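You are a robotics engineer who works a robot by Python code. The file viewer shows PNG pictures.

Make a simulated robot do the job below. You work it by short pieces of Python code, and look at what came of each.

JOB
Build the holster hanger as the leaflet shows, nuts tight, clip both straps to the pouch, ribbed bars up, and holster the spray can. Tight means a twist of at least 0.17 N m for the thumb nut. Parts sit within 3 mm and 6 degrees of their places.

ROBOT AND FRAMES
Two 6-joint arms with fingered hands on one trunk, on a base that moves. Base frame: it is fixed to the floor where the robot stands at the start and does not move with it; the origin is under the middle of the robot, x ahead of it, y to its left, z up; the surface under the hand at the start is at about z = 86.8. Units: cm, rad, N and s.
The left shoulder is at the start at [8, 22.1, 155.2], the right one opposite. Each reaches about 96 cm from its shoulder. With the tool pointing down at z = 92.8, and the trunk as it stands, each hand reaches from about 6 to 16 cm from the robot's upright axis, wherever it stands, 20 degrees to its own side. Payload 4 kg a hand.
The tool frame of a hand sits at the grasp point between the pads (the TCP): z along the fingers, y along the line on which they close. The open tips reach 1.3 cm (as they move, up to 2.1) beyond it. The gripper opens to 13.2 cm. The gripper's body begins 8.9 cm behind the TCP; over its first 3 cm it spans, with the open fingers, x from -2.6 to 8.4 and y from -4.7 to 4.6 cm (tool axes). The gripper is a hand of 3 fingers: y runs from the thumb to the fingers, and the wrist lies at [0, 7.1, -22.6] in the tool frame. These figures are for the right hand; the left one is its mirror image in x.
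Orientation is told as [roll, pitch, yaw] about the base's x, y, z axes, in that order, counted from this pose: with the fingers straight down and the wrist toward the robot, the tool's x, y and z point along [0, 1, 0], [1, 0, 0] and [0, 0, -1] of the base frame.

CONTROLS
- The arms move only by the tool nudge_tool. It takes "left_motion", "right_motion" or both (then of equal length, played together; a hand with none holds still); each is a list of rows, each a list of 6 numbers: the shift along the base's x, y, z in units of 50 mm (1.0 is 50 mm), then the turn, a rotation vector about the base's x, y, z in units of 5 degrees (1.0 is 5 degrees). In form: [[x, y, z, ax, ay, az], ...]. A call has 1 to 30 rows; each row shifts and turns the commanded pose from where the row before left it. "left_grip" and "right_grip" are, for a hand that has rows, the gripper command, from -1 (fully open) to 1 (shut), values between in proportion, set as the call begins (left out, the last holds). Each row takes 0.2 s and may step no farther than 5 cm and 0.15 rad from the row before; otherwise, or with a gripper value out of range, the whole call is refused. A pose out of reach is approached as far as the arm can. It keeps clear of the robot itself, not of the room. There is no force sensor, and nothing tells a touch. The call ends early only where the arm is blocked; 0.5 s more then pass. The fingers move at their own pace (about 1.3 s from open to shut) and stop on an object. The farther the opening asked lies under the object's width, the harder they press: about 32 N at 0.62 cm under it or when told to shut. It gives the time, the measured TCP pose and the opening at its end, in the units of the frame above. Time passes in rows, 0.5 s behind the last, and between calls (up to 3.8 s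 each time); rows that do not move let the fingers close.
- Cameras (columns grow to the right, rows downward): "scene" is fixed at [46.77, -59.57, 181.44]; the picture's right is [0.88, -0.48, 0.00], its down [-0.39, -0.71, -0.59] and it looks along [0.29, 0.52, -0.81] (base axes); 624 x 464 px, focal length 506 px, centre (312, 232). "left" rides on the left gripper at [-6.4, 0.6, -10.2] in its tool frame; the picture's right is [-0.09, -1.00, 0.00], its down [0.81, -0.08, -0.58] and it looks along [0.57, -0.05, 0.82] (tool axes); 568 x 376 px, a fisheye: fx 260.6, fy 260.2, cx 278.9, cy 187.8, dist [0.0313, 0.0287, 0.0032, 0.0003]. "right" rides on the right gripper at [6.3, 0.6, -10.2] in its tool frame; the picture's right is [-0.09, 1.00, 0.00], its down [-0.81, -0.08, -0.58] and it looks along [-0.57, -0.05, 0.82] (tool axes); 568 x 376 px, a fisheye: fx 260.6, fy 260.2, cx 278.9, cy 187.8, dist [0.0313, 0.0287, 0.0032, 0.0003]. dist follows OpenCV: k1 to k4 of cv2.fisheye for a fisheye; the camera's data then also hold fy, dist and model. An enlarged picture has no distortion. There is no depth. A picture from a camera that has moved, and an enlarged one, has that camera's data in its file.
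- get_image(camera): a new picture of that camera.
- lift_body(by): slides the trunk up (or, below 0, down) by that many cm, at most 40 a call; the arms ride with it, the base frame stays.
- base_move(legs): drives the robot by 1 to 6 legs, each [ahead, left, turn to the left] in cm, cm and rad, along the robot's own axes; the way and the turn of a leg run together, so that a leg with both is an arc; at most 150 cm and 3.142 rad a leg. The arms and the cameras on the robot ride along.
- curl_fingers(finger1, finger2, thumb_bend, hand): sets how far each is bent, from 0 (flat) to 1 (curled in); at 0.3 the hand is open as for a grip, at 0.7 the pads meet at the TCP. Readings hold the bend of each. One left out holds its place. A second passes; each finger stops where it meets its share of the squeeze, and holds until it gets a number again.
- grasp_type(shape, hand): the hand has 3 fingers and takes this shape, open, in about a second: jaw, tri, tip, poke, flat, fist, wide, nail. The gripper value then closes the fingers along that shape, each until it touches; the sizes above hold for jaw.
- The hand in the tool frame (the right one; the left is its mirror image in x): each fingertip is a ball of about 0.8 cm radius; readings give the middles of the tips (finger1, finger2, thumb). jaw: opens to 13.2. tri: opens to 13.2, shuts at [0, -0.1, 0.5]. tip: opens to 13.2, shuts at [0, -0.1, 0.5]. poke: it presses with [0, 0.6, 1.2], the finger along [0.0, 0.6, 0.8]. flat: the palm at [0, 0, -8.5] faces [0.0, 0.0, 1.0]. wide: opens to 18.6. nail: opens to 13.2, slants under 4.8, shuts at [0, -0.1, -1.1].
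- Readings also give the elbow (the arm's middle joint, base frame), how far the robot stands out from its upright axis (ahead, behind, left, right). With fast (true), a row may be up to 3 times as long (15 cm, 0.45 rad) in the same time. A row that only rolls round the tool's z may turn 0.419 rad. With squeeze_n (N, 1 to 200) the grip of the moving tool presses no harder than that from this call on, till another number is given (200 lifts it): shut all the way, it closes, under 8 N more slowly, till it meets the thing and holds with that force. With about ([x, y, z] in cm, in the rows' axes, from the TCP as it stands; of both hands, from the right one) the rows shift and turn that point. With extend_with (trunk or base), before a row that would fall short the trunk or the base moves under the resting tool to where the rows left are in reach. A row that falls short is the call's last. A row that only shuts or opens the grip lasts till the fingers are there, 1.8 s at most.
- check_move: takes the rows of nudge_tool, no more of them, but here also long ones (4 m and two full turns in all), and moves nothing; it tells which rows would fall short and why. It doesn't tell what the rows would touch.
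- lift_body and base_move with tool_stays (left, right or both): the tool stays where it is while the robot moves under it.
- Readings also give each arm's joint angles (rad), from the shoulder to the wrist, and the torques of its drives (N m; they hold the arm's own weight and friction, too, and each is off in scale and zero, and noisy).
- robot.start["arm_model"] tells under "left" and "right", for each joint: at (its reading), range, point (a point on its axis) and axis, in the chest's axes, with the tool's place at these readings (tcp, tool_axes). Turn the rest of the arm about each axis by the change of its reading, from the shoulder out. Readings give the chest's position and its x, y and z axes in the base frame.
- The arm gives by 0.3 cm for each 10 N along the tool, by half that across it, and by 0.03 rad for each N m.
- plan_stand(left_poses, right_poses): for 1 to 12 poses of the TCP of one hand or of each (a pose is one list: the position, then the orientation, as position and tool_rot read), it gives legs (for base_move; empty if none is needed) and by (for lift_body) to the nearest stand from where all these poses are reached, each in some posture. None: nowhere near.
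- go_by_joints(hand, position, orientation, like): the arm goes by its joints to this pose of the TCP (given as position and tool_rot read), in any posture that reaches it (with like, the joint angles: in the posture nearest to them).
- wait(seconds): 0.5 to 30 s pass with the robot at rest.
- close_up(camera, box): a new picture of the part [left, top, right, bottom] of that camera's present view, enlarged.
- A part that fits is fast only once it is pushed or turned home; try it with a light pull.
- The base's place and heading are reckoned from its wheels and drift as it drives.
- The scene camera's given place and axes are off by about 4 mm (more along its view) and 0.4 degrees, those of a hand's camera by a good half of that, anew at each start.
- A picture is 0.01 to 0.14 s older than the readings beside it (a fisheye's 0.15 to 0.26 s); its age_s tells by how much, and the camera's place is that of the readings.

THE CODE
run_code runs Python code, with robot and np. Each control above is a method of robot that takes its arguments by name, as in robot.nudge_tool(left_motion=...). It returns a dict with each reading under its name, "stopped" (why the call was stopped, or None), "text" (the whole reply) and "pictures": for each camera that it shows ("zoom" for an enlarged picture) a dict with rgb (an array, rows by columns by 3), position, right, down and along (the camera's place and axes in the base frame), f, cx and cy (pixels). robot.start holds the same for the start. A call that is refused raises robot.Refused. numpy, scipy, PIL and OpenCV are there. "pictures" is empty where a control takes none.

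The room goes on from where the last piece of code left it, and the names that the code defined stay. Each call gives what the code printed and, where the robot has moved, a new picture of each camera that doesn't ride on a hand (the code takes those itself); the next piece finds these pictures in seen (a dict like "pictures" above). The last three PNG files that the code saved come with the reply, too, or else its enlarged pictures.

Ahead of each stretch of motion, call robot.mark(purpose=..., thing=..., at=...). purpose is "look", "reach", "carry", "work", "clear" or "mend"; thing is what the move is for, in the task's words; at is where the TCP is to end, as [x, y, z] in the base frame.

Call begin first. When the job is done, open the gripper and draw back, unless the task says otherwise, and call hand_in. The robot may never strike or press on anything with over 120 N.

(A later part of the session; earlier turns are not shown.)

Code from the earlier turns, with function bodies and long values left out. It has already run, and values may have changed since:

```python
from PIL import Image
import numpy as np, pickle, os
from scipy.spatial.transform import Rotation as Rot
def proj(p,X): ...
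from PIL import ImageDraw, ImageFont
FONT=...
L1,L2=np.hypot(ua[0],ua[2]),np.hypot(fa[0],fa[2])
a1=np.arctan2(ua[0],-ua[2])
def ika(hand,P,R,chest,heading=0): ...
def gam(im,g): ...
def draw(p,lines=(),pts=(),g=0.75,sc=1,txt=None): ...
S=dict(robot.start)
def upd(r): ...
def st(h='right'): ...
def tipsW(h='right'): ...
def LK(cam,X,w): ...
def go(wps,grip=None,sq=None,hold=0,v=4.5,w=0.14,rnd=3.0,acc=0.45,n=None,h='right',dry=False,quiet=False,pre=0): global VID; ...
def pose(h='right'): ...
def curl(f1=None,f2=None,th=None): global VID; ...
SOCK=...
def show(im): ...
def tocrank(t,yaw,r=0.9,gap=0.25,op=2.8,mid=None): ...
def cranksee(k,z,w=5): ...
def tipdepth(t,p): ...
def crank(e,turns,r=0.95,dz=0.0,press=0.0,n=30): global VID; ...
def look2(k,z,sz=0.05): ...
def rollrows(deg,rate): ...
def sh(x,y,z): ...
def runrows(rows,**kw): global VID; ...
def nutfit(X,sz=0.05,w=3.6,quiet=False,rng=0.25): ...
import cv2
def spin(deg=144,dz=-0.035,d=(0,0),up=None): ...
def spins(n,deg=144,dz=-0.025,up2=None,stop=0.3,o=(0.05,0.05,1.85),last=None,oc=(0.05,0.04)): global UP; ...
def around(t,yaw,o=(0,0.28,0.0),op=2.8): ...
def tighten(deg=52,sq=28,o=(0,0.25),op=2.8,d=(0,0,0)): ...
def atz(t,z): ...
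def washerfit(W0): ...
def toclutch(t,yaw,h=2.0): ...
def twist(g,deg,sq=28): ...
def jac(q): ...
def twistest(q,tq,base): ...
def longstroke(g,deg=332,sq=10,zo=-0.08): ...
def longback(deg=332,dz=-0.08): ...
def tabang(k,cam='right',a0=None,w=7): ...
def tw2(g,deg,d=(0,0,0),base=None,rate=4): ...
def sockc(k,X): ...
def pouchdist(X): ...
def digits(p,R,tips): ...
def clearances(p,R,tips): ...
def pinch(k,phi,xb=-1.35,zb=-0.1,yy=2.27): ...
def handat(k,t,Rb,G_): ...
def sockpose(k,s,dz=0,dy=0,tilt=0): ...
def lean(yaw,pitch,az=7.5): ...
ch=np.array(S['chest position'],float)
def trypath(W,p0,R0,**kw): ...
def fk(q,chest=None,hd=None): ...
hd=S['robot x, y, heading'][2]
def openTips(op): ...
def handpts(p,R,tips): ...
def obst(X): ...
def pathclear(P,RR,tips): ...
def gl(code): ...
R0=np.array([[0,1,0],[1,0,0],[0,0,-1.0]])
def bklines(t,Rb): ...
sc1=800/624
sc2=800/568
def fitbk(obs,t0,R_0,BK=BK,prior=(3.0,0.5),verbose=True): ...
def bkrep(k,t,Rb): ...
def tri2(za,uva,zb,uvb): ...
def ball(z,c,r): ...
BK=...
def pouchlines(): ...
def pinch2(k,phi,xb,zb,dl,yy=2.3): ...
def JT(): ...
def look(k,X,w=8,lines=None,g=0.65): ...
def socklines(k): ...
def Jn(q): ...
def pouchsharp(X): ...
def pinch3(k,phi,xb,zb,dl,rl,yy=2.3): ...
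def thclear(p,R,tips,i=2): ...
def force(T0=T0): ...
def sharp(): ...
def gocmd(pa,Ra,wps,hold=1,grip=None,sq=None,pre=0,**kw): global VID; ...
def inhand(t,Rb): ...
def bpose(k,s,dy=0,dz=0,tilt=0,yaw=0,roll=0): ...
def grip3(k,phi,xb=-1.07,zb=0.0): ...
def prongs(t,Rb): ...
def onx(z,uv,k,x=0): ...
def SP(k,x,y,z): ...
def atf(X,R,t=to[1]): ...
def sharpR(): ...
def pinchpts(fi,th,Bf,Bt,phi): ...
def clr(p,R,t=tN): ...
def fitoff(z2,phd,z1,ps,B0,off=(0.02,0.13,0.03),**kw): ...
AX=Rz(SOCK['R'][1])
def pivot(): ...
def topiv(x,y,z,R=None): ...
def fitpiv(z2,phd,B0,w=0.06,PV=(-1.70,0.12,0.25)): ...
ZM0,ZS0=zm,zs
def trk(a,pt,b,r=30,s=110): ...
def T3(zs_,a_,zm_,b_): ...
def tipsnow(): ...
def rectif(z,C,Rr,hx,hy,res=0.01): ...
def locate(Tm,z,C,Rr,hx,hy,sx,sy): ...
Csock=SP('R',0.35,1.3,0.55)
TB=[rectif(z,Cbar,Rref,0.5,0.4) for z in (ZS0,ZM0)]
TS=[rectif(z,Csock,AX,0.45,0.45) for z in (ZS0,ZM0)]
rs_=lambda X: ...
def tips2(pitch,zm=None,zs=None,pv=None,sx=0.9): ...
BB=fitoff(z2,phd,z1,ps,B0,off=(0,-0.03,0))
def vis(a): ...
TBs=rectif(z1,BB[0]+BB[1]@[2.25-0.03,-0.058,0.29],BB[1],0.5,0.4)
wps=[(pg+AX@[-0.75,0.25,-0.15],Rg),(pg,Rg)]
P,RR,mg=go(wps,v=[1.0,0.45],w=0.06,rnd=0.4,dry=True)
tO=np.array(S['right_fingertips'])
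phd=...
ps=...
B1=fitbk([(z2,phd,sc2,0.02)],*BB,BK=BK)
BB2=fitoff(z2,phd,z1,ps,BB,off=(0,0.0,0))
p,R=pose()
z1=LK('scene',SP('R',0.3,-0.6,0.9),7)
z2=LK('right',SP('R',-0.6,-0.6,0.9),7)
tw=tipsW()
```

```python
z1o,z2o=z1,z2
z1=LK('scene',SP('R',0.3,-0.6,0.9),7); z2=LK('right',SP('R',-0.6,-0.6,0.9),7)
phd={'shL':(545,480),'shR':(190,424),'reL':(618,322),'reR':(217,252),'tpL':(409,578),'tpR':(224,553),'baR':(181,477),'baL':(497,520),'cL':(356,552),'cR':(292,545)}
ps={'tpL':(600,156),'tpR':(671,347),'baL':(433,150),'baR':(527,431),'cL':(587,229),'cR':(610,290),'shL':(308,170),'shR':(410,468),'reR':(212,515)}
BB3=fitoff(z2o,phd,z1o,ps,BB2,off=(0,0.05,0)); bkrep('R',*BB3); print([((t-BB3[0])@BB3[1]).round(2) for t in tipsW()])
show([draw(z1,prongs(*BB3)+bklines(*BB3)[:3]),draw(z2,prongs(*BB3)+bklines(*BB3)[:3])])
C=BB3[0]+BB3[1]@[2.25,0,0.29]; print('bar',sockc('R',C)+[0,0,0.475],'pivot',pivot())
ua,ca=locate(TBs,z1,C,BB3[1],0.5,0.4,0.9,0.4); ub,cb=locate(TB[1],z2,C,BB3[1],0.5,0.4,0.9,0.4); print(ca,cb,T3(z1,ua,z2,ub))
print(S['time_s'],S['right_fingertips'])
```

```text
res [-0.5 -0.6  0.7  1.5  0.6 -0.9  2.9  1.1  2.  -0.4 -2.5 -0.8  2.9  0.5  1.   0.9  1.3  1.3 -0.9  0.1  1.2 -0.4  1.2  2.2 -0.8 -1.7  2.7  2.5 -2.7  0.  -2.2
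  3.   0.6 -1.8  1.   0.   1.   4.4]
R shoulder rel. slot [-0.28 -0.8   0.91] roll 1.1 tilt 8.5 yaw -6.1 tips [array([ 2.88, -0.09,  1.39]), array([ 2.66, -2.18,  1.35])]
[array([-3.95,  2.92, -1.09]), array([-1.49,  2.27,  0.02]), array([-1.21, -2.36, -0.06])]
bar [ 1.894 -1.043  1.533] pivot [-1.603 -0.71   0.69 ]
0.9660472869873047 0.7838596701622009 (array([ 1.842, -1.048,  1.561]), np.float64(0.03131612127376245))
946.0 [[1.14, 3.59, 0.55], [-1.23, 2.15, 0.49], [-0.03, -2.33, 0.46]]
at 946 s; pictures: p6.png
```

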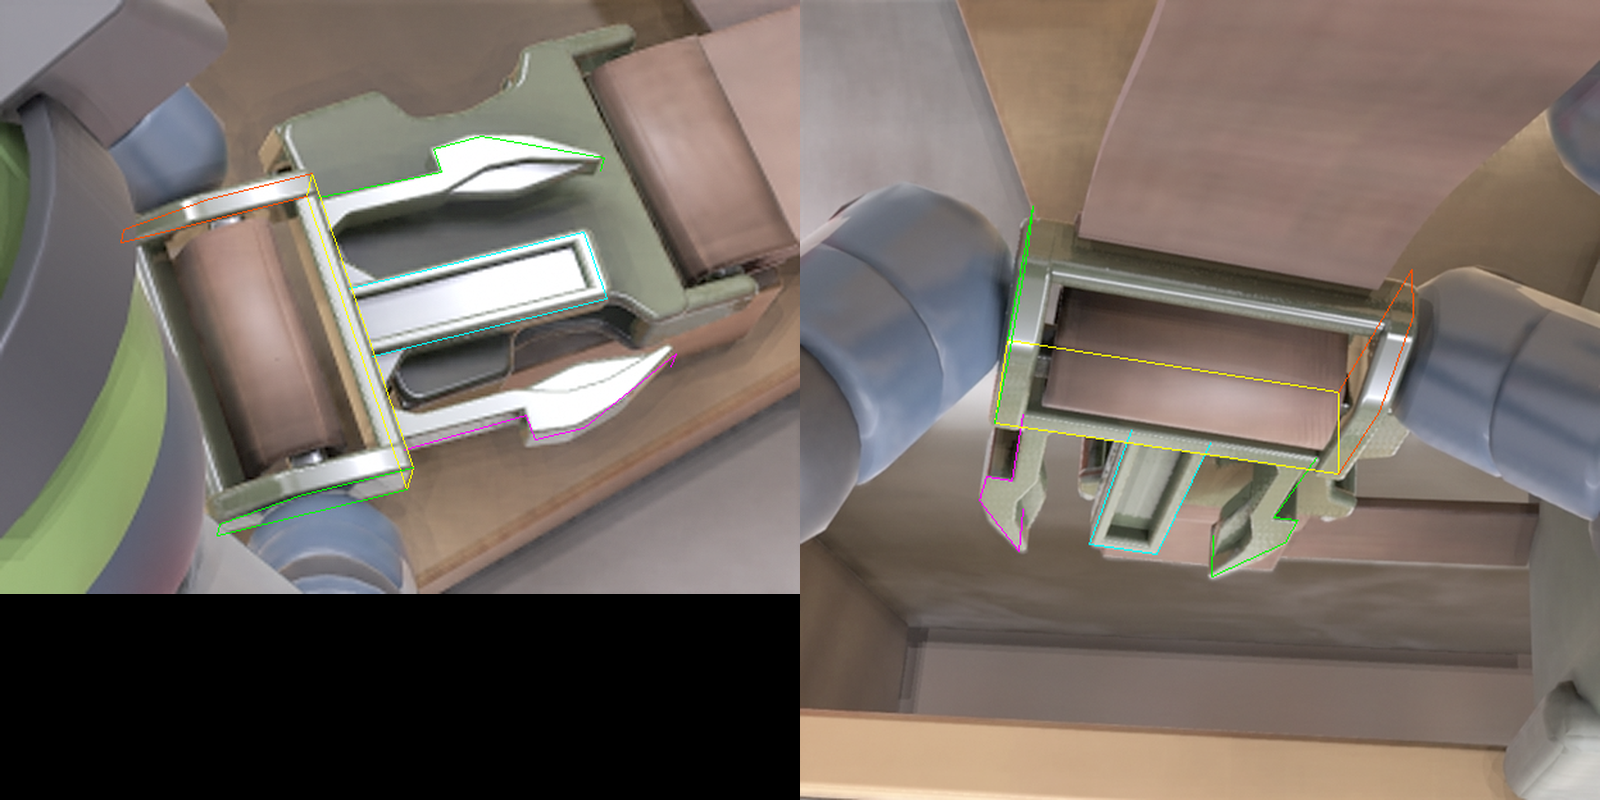

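```python
GH=inhand(*BB3); v=np.array([1.842,-1.048,1.561])-pivot()
LEN0=float(np.linalg.norm(v)); ANG0=float(np.degrees(np.arctan2(v[2],np.hypot(v[0],v[1])))-8.5); YAW0=float(np.degrees(np.arctan2(v[1],v[0]))+6.1); print(LEN0,ANG0,YAW0)
def tips3(pitch,yaw,sx=0.7,sy=0.5,sock=True):
    zm=LK('right',SP('R',-0.4,0.1,0),4.6) if sock else z2; zs=LK('scene',SP('R',-0.3,0,0.0),4.0) if sock else z1; pv=pivot()
    for it in range(2):
        a=np.radians(pitch+ANG0); b=np.radians(yaw+YAW0)
        C=SP('R',*(pv+LEN0*np.array([np.cos(a)*np.cos(b),np.cos(a)*np.sin(b),np.sin(a)]))) if it==0 else SP('R',*Xb); Rr=bpose('R',0,0,0,pitch,yaw,0)[1]
        s_,t_=(sx,sy) if it==0 else (0.25,0.25)
        ua,ca=max((locate(T_,zs,C,Rr,0.5,0.4,s_,t_) for T_ in (TB[0],TBs)),key=lambda r:r[1])
        ub,cb=locate(TB[1],zm,C,Rr,0.5,0.4,s_+0.5*(it==0),t_); Xb,gap=T3(zs,ua,zm,ub)
        v=Xb-pv; pitch=np.degrees(np.arctan2(v[2],np.hypot(v[0],v[1])))-ANG0; yaw=np.degrees(np.arctan2(v[1],v[0]))-YAW0
    if sock:
        ua,cc=locate(TS[0],zs,Csock,AX,0.45,0.45,0.4,0.4); ub,cd=locate(TS[1],zm,Csock,AX,0.45,0.45,0.5,0.4); ds=T3(zs,ua,zm,ub)[0]-rs_(Csock)
    else: ds=np.zeros(3); cc=cd=1
    Rb=Rot.from_euler('xyz',[0,-pitch,yaw],degrees=True).as_matrix(); mouth=np.array([0,-0.055,0.135])+ds
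    rel=Xb+Rb@[0.88,0,-0.29]-mouth; tw=tipsW()
    print('t=%.1f match'%S['time_s'],np.round([ca,cb,cc,cd],2),'gap %.2f pitch %.1f yaw %.1f len %.2f sep %.2f'%(gap,pitch,yaw,np.linalg.norm(v),np.linalg.norm(tw[1]-tw[2])),'sock',ds.round(2),'piv',pv.round(2),'rel',rel.round(2))
    return dict(rel=rel,pitch=pitch,yaw=yaw,qb=min(ca,cb),qs=min(cc,cd),zm=zm,zs=zs,ds=ds,mouth=mouth,pv=pv,len=np.linalg.norm(v),t=S['time_s'],gap=gap)
m=tips3(8,-4,sock=False)
wps=[handat('R',*bpose('R',-1.9,-0.55,0.92,9,-4),GH),handat('R',*bpose('R',-3.55,-0.2,0.62,5,-1),GH),handat('R',*bpose('R',-3.55,-0.05,0.12,4,-1),GH)]
P,RR,mg=go(wps,v=[1.3,1.3,0.6],rnd=[1,0.25],dry=True)
tO=np.array(S['right_fingertips'])
for p_,R_ in zip(P,RR.as_matrix()):
    Rb=R_@GH[1].T; t=p_-Rb@GH[0]
    print(np.array(clr(p_,R_,tO)),'tip',(sockc('R',t+Rb@[3.1,0,-0.25])+[0,0,0.475]).round(2),'f1 z',(p_+R_@tO[0])[2].round(2),'cam',(p_+R_@[8.4,0.6,-8.9]).round(1))
print(Rot.from_matrix(wps[-1][1]@R0.T).as_euler('xyz',degrees=True))
# old pictures: check the socket templates
for T_,z in ((TS[0],ZS0),(TS[1],ZM0)): print(locate(T_,z,Csock,AX,0.45,0.45,0.4,0.4))
show([draw(ZS0,socklines('R')),draw(ZM0,socklines('R'))])
```

```text
3.5697411942180906 5.626527631175083 0.4910929519951921
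t=946.0 match [0.97 0.78 1.   1.  ] gap 0.03 pitch 8.5 yaw -6.1 len 3.57 sep 4.64 sock [0. 0. 0.] piv [-1.6  -0.71  0.69] rel [ 2.75 -1.09  1.27]
Traceback (most recent call last):
  File "code412", line 21, in <module>
    P,RR,mg=go(wps,v=[1.3,1.3,0.6],rnd=[1,0.25],dry=True)
            ~~^^^^^^^^^^^^^^^^^^^^^^^^^^^^^^^^^^^^^^^^^^^
  File "code28", line 18, in go
    mg=margins(h,P,RR); cl=armclear(P,RR) if h=='right' else 99
                           ~~~~~~~~^^^^^^
  File "code28", line 9, in armclear
    q=o[0][0]; sh=chest+Rz(hd)@np.array([7.41,-22.08,0]); el=sh+Rz(hd-q[0])@Ry(-q[1])@ua; w=p+R@wt
                                                                ~~~~~~~~~~~~~~~~~~~~~^~~
ValueError: matmul: Input operand 1 has a mismatch in its core dimension 0, with gufunc signature (n?,k),(k,m?)->(n?,m?) (size 2 is different from 3)
at 946 s; pictures: none, as the robot has not moved
```

```python
import linecache
ua=L1*np.array([np.sin(a1),0,-np.cos(a1)]); print(ua, fk(ika('right',*pose(),ch,hd)[0][0])[0],pose()[0])
P,RR,mg=go(wps,v=[1.3,1.3,0.6],rnd=[1,0.25],dry=True)
tO=np.array(S['right_fingertips'])
for p_,R_ in zip(P,RR.as_matrix()):
    Rb=R_@GH[1].T; t=p_-Rb@GH[0]
    print(np.array(clr(p_,R_,tO)),'tip',(sockc('R',t+Rb@[3.1,0,-0.25])+[0,0,0.475]).round(2),'f1 z',(p_+R_@tO[0])[2].round(2),'cam',(p_+R_@[8.4,0.6,-8.9]).round(1))
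print(Rot.from_matrix(wps[-1][1]@R0.T).as_euler('xyz',degrees=True))
for T_,z in ((TS[0],ZS0),(TS[1],ZM0)): print(locate(T_,z,Csock,AX,0.45,0.45,0.4,0.4))
show([draw(ZS0,socklines('R')),draw(ZM0,socklines('R'))])
```

```text
[  3.8     0.    -37.498] [ 78.77  -44.876  90.317] [ 78.77  -45.016  90.277]
rows 5 margin 0.86 can 31.0 every row is in reach
[1.73 0.35 5.33] tip [ 2.81 -1.13  1.12] f1 z 88.83 cam [ 67.  -43.7  93.3]
[2.2  0.71 5.32] tip [ 2.35 -1.03  1.13] f1 z 88.81 cam [ 66.5 -43.6  93.3]
[3.24 1.48 5.41] tip [ 1.34 -0.8   1.14] f1 z 88.75 cam [ 65.5 -43.5  93.3]
[4.65 2.57 5.67] tip [ 0.1  -0.42  0.81] f1 z 88.72 cam [ 64.5 -43.6  93.7]
[5.26 3.08 5.78] tip [-0.44 -0.17  0.33] f1 z 88.47 cam [ 64.1 -43.5  93.8]
[5.26 3.06 5.72] tip [-0.44 -0.1   0.09] f1 z 88.28 cam [ 64.1 -43.5  93.7]
[-27.142   5.865  93.532]
(array([315.971,  94.324]), 0.9986826181411743)
(array([412.889, 390.837]), 0.999992847442627)
at 946 s; pictures: scene, p7.png
```

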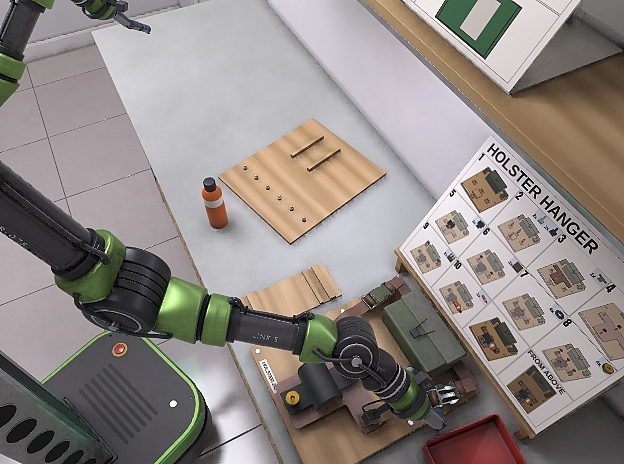

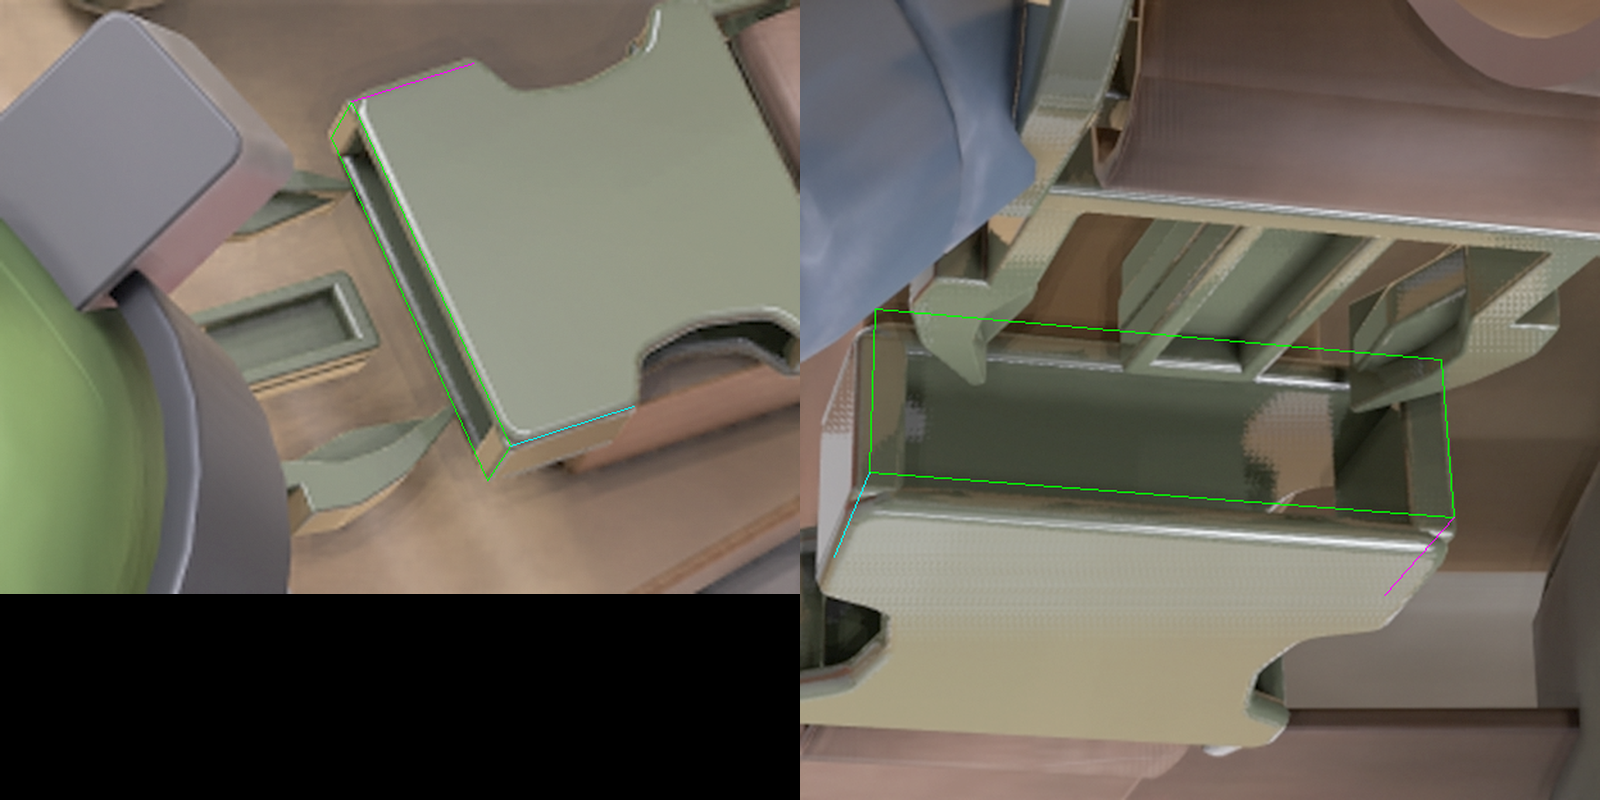

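```python
def trim(m,tgt,dp=0,dyw=0,n=1):
    """shift the prong tips to tgt (rel. mouth), turning by dp (nose up) and dyw about the pinch"""
    Q=Rot.from_euler('xyz',[0,-dp,dyw],degrees=True).as_matrix(); arm=m['rel']+m['mouth']-m['pv']
    pv=m['pv']+(np.array(tgt)-m['rel'])-(Q@arm-arm); Rn=AX@Q@AX.T@pose()[1]
    go([topiv(*pv,R=Rn)],n=n,hold=1,quiet=True)
LOG=[]
def seq():
    curl(f2=0.648,th=0.642); tw=tipsW(); sep=np.linalg.norm(tw[1]-tw[2]); print('sep',sep)
    if not 4.1<sep<4.55: return 'pinch?'
    go(wps,v=[1.0,1.0,0.5],rnd=[1,0.25],hold=1)
    m=tips3(1,0); LOG.append(m); c=0.03; fed=0
    for it in range(6):
        x,y,z=m['rel']
        if m['qb']<0.5 or m['qs']<0.5 or m['gap']>0.25 or abs(m['len']-LEN0)>0.7: return 'unsure'
        if m['pitch']<-16: return 'drooped'
        if x>0.2 and abs(z)<0.3: break
        if x>0.2: return 'missed'
        if it>0 and not fed and abs(y)<0.18 and -0.04<z-0.4*c<0.13 and x>-0.36:
            fed=0.45-x; trim(m,[0.45,y-np.clip(y,-0.08,0.08),z+np.clip(0.04+0.45*c-z,-0.05,0.06)])
        elif fed:
            mm=dict(m); mm['rel']=np.array([max(x,0.3),y,z]); fed=0; trim(mm,[-0.2,0,0.05+1.3*c])
        else:
            trim(m,[-0.19,0,0.05+1.3*c],dp=np.clip(0-m['pitch'],0,6) if m['pitch']<-3 else 0,dyw=np.clip(-m['yaw'],-3,3) if abs(m['yaw'])>1.5 else 0)
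        R_o=m; m=tips3(m['pitch'],m['yaw']*0.5); LOG.append(m)
    else: return 'no entry'
    # tips are in the mouth: level the buckle and feed on
    Rn=AX@Rot.from_euler('xyz',[0,np.clip(m['pitch'],-4,4)*0.5,-np.clip(m['yaw'],-4,4)*0.7],degrees=True).as_matrix()@AX.T@pose()[1]
    go([topiv(m['pv'][0]+1.65-m['rel'][0],m['mouth'][1],m['mouth'][2]-0.02,R=Rn)],n=3,hold=1)
    return 'in'
KK='R'; res=seq(); print(res); st(); print(JT())
show([draw(m_[k_]) for k_ in ('zs','zm') for m_ in LOG[:3]]) if LOG else None
if len(LOG)>3: show([draw(m_[k_]) for k_ in ('zs','zm') for m_ in LOG[3:6]])
z1=LK('scene',SP('R',-0.6,0,0.0),7); z2=LK('right',SP('R',-1.2,0,0.0),7); show([draw(z1),draw(z2)])
```

```text
t=946.9 [ 78.727 -45.024  90.32 ] rpy [-31.74   6.13  88.06] open 3.84 tips [[1.14, 3.59, 0.55], [-1.18, 2.63, 0.87], [0.02, -1.58, 0.44]] bend [0.53, 0.58, 0.66] chest [14.65, 10.94, 153.34]
sep 4.398749822392728
rows 7 margin 0.86 can 31.0 every row is in reach
t=948.7 at [ 75.721 -43.807  89.687] err [ 0.029 -0.051  0.034] rot err [-0.01  0.08 -0.16] yaw 93.4 open 3.84 chest z 153.34
t=948.7 match [0.84 0.69 0.99 0.94] gap 0.04 pitch 7.4 yaw -2.8 len 3.51 sep 4.46 sock [ 0.   -0.07 -0.01] piv [-4.93  0.49 -0.22] rel [-0.61  0.42  0.27]
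t=949.8 match [0.95 0.75 0.99 0.96] gap 0.19 pitch 0.7 yaw 2.4 len 3.20 sep 4.02 sock [ 0.05 -0.02 -0.14] piv [-4.23 -1.29 -0.17] rel [-0.23 -1.03 -0.1 ]
t=951.1 match [0.9  0.85 0.99 0.94] gap 0.01 pitch -1.9 yaw 0.5 len 3.21 sep 4.01 sock [ 0.   -0.01 -0.  ] piv [-4.28  0.23 -0.06] rel [-0.22  0.36 -0.31]
t=952.0 match [0.9  0.8  1.   0.97] gap 0.02 pitch -2.1 yaw 0.5 len 3.26 sep 4.01 sock [ 0.01 -0.01 -0.02] piv [-4.25 -0.08  0.27] rel [-0.14  0.05  0.03]
t=952.8 match [0.89 0.8  1.   0.98] gap 0.07 pitch -1.7 yaw -3.7 len 2.74 sep 3.96 sock [ 0.04 -0.05 -0.1 ] piv [-3.66 -0.24  0.29] rel [-0.09 -0.34  0.12]
unsure
t=952.8 [ 76.814 -43.933  90.051] rpy [-26.99   5.84  93.68] open 4.33 tips [[1.18, 3.46, 0.5], [-1.19, 1.56, 0.68], [-0.01, -2.22, 0.55]] bend [0.54, 0.65, 0.63] chest [14.62, 10.96, 153.42]
[-0.14 14.63 -0.36  7.64 -0.01  1.23  0.05]
at 957 s; pictures: scene, p8.png, p9.png, p10.png
```

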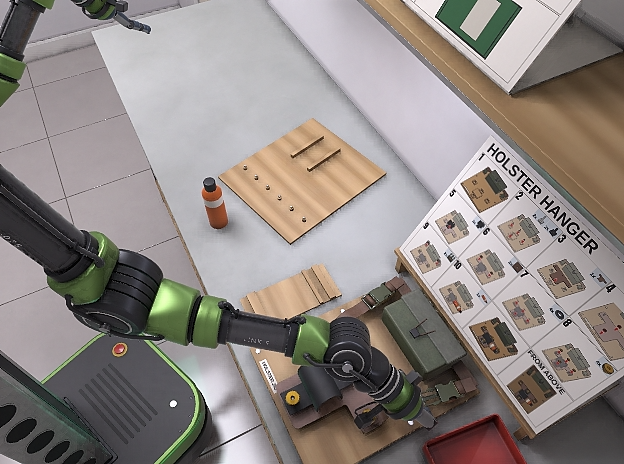

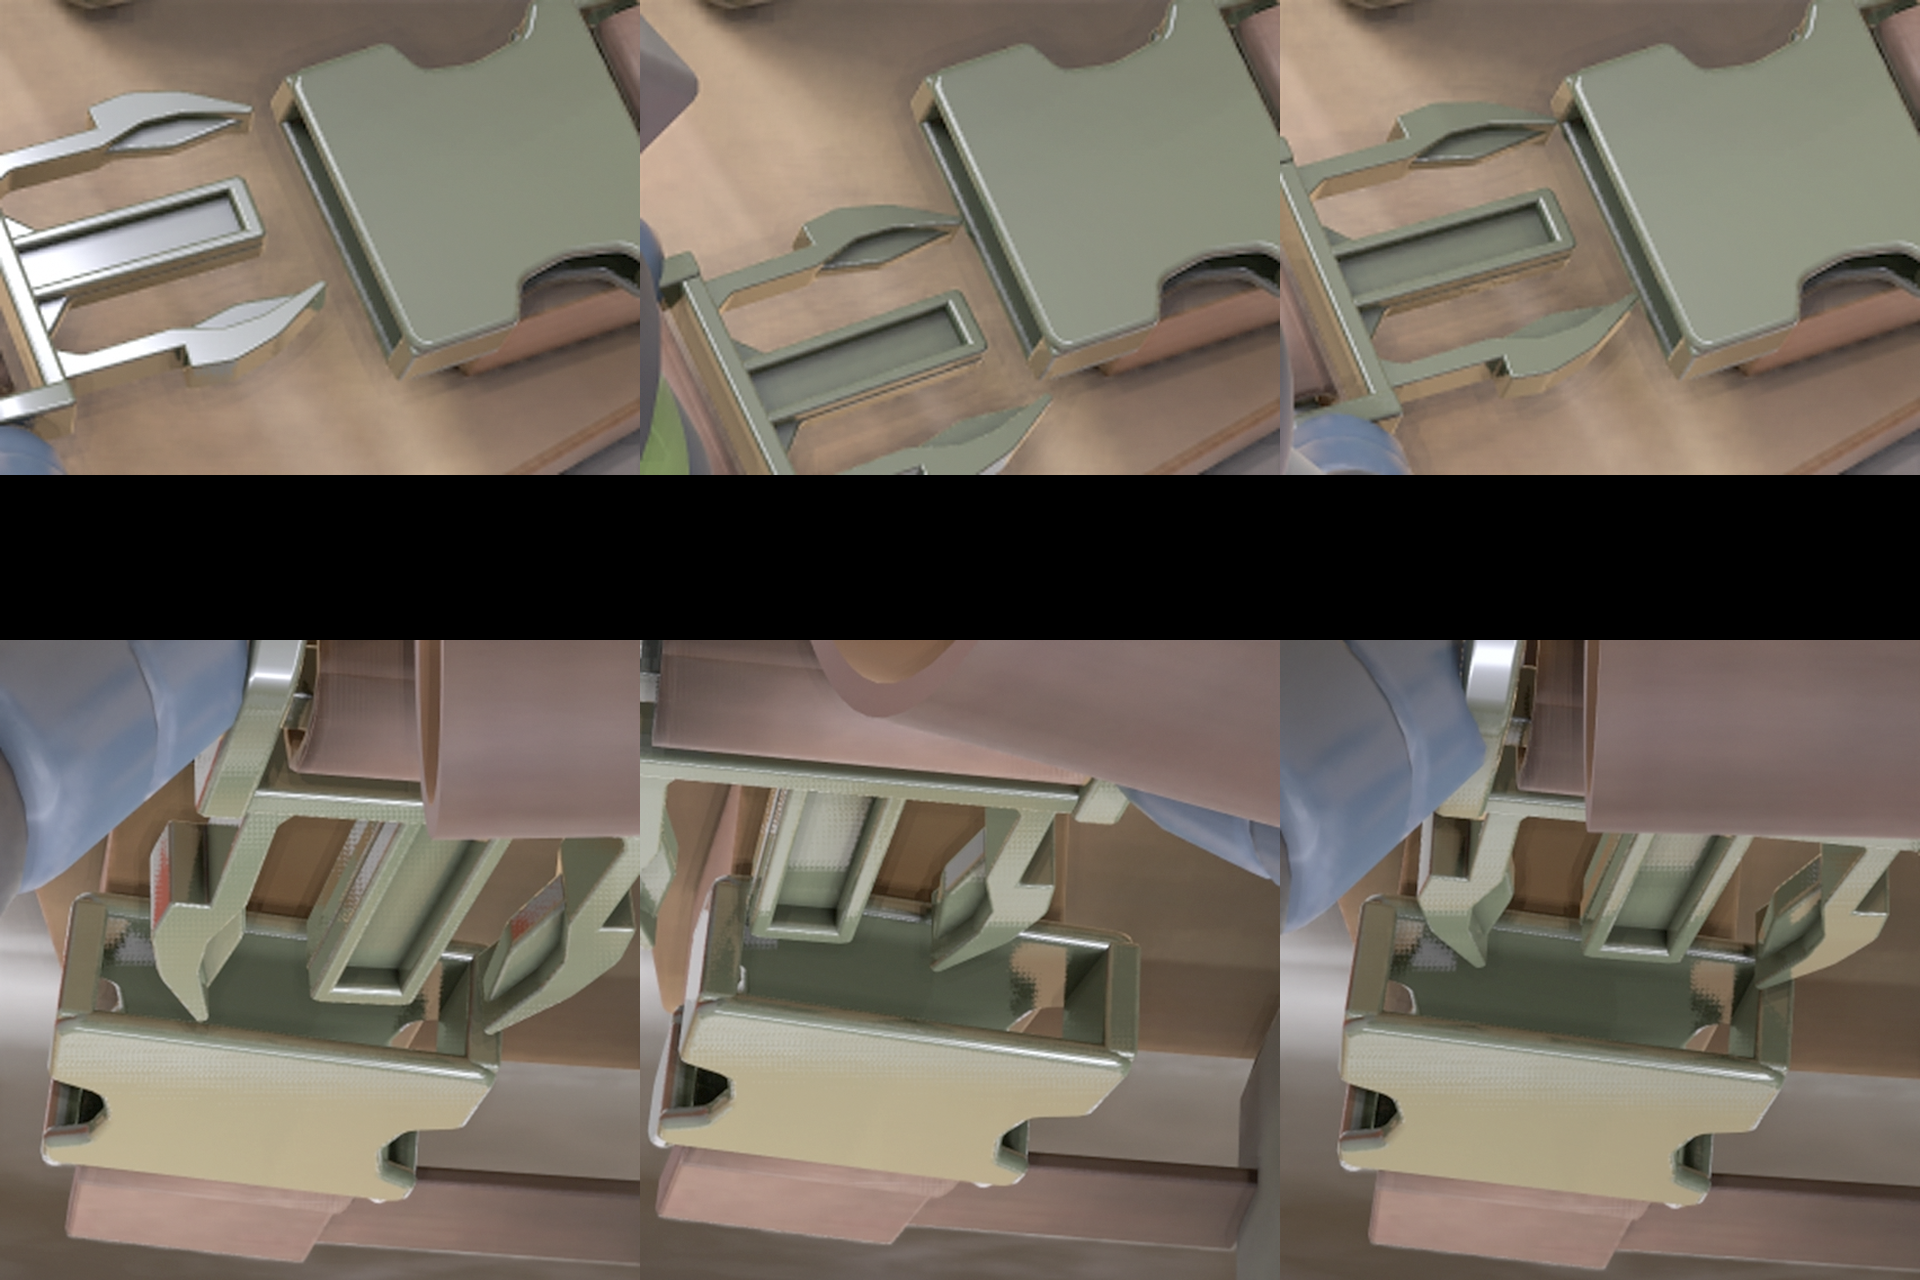

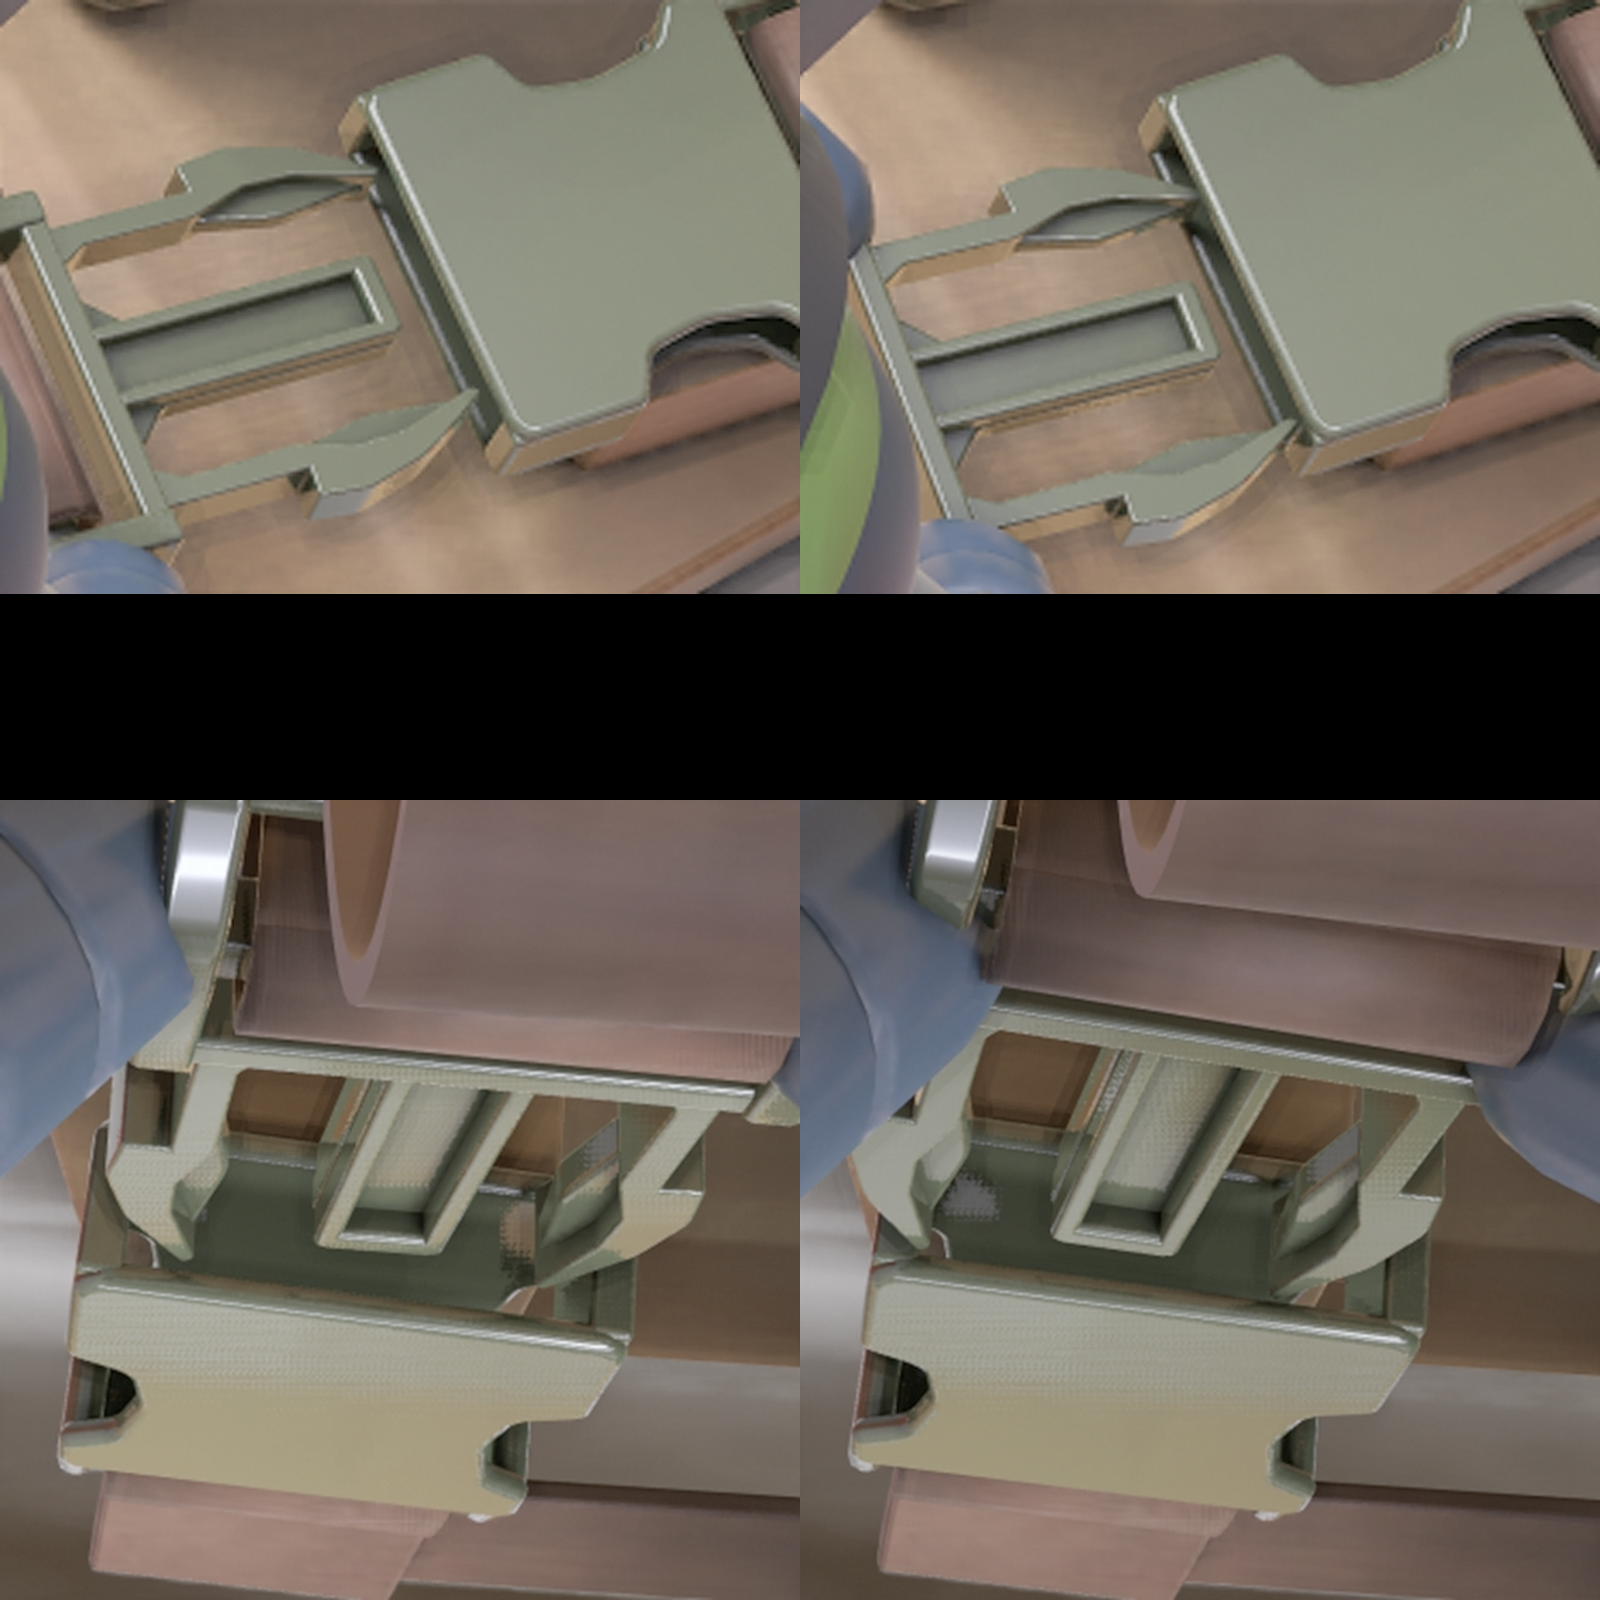

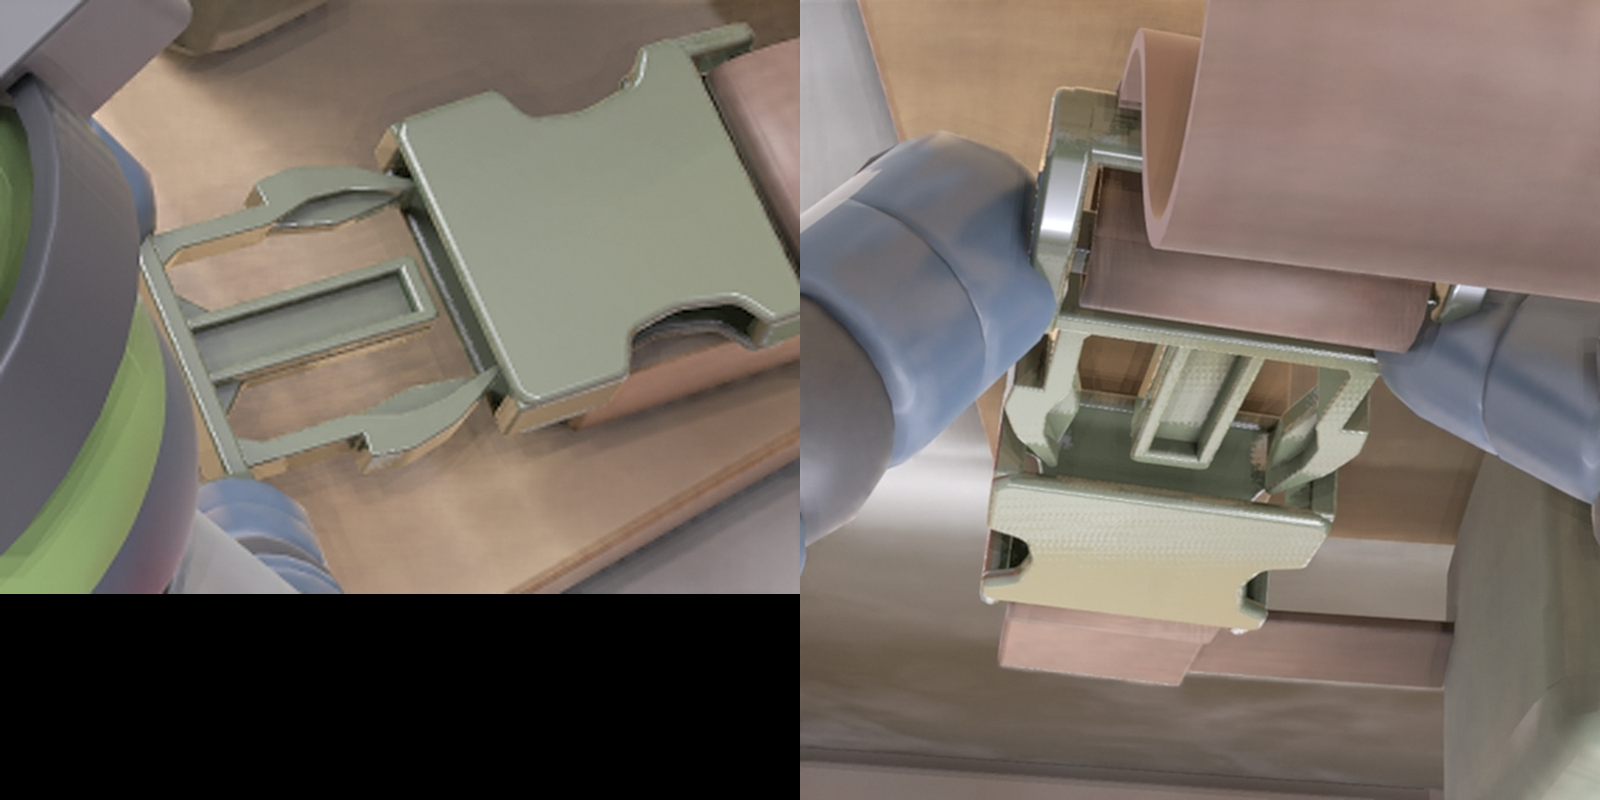

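```python
upd(robot.get_image(camera='right')) if False else None
r=robot.get_image(camera='right'); print({k:r[k] for k in r if k in('time_s','right_fingertips','right_bend','right_position')})
z1=LK('scene',SP('R',-0.6,0,0.0),7); z2=LK('right',SP('R',-1.2,0,0.0),7); show([draw(z1),draw(z2)])
za=LK('scene',SP('R',-0.1,0,0.0),3.6); zb=LK('right',SP('R',-0.1,0,0.1),3.8); show([draw(za),draw(zb)])
print(r['text'][:1500])
```

```text
{}
taken
at 962 s; pictures: p11.png, p0.png
```

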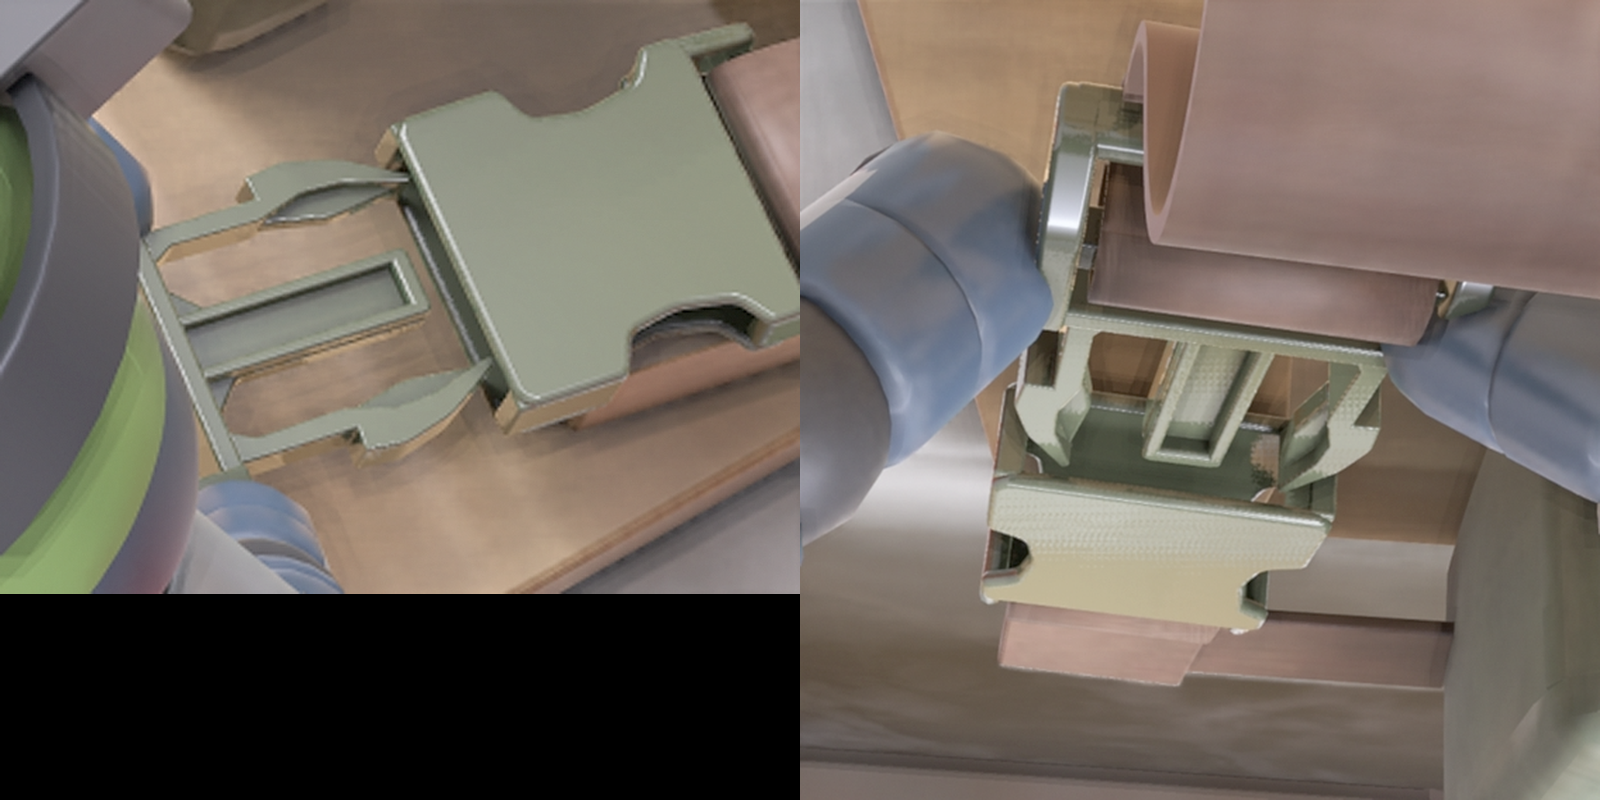

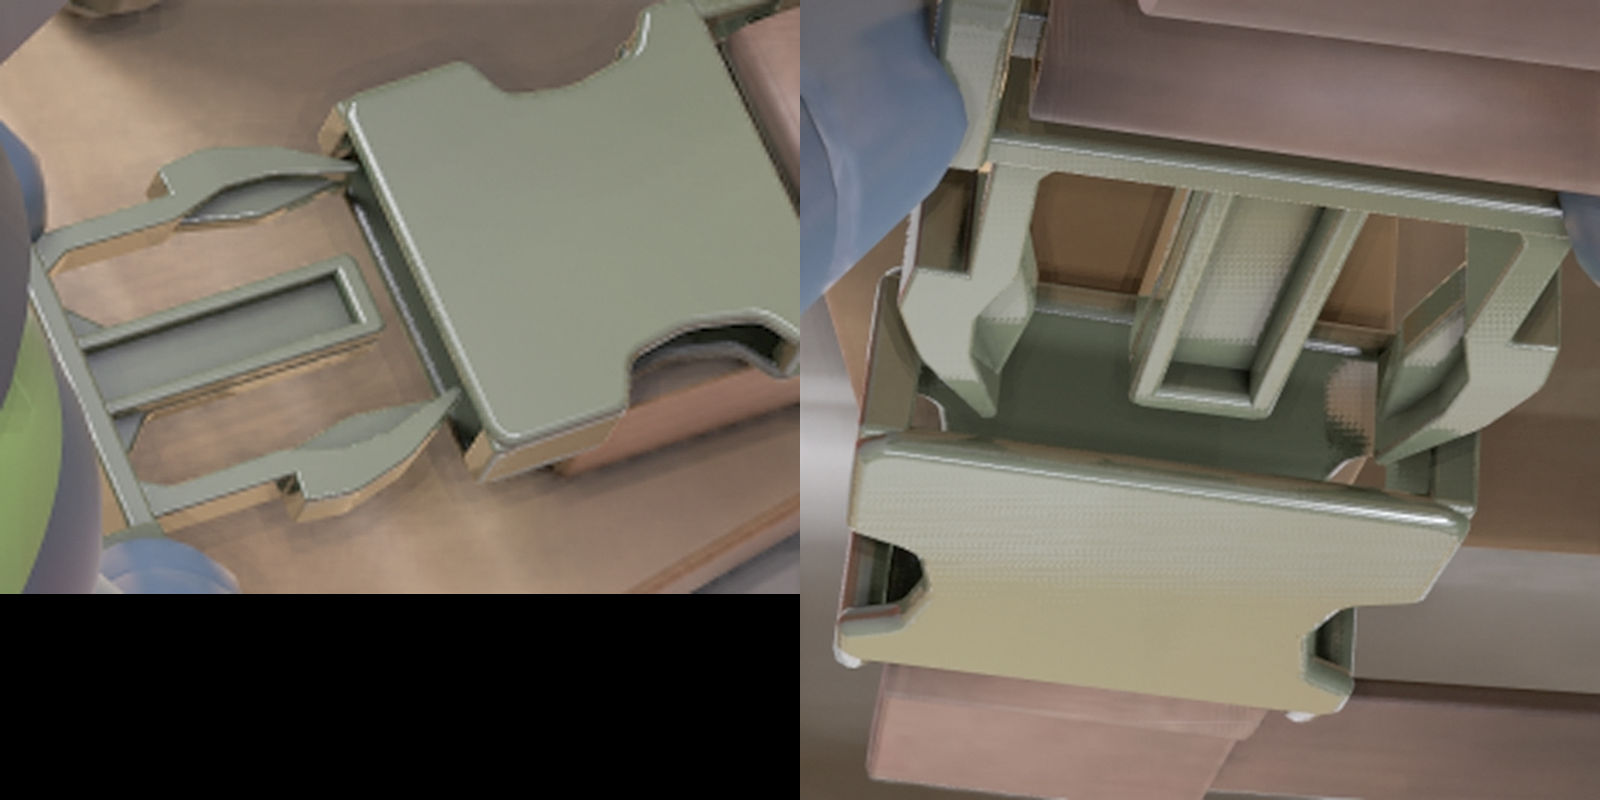

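```python
def pk(z,uv,sc): return np.array(uv)/sc
for n,a_,b_ in (('tpR',(458,390),(188,417)),('tpL',(358,165),(580,463)),('cR',(385,327),(331,402)),('cL',(356,256),(470,419)),('baR',(297,499),(108,268)),('baL',(165,168),(760,347)),('TL',(343,100),(672,520)),('TR',(493,448),(62,442))):
    print(n,T3(za,pk(za,a_,sc1),zb,pk(zb,b_,sc2)))
# the hand picture, rectified onto the plane of the mouth
def face(z,x=0.0,res=0.004):
    ys=np.arange(1.9,-1.9,-res); zz=np.arange(0.85,-0.6,-res); Yg,Zg=np.meshgrid(ys,zz)
    X=SOCK['R'][0]+np.c_[np.full(Yg.size,x),Yg.ravel(),Zg.ravel()-0.475]@AX.T; uv=proj(z,X)-0.5
    I=Image.fromarray(gam(cv2.remap(z['rgb'],uv[:,0].reshape(Yg.shape).astype(np.float32),uv[:,1].reshape(Yg.shape).astype(np.float32),cv2.INTER_CUBIC),0.6)).resize((1900,726),Image.BICUBIC); d=ImageDraw.Draw(I)
    for h in np.arange(-0.5,0.81,0.1):
        v_=(0.85-h)/res*2
        for u_ in (0,930,1860): d.line([(u_,v_),(u_+40,v_)],fill=(255,255,0))
        d.text((45,v_-8),'%.1f'%h,fill=(255,255,0),font=FONT)
    return I
show(face(zb))
m=tips3(-1,0); show(face(m['zm']))
```

```text
tpR (array([-0.115, -1.118,  0.394]), np.float64(0.12113055819074409))
tpL (array([-0.048,  0.994,  0.325]), np.float64(0.11836166219657794))
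cR (array([-0.469, -0.413,  0.354]), np.float64(0.12327812761080242))
cL (array([-0.421,  0.326,  0.321]), np.float64(0.04804704120346621))
baR (array([-1.926, -1.653,  0.469]), np.float64(0.18812684562790355))
baL (array([-1.695,  1.547,  0.286]), np.float64(0.06334232419272727))
TL (array([0.004, 1.525, 0.56 ]), np.float64(0.10612760472840393))
TR (array([-0.133, -1.745,  0.634]), np.float64(0.14030187895609036))
t=952.8 match [0.53 0.8  0.99 0.98] gap 0.08 pitch -3.7 yaw 3.2 len 2.80 sep 3.96 sock [ 0.03 -0.06 -0.08] piv [-3.66 -0.24  0.29] rel [-0.03  0.11 -0.02]
at 966 s; pictures: p1.png, p2.png
```

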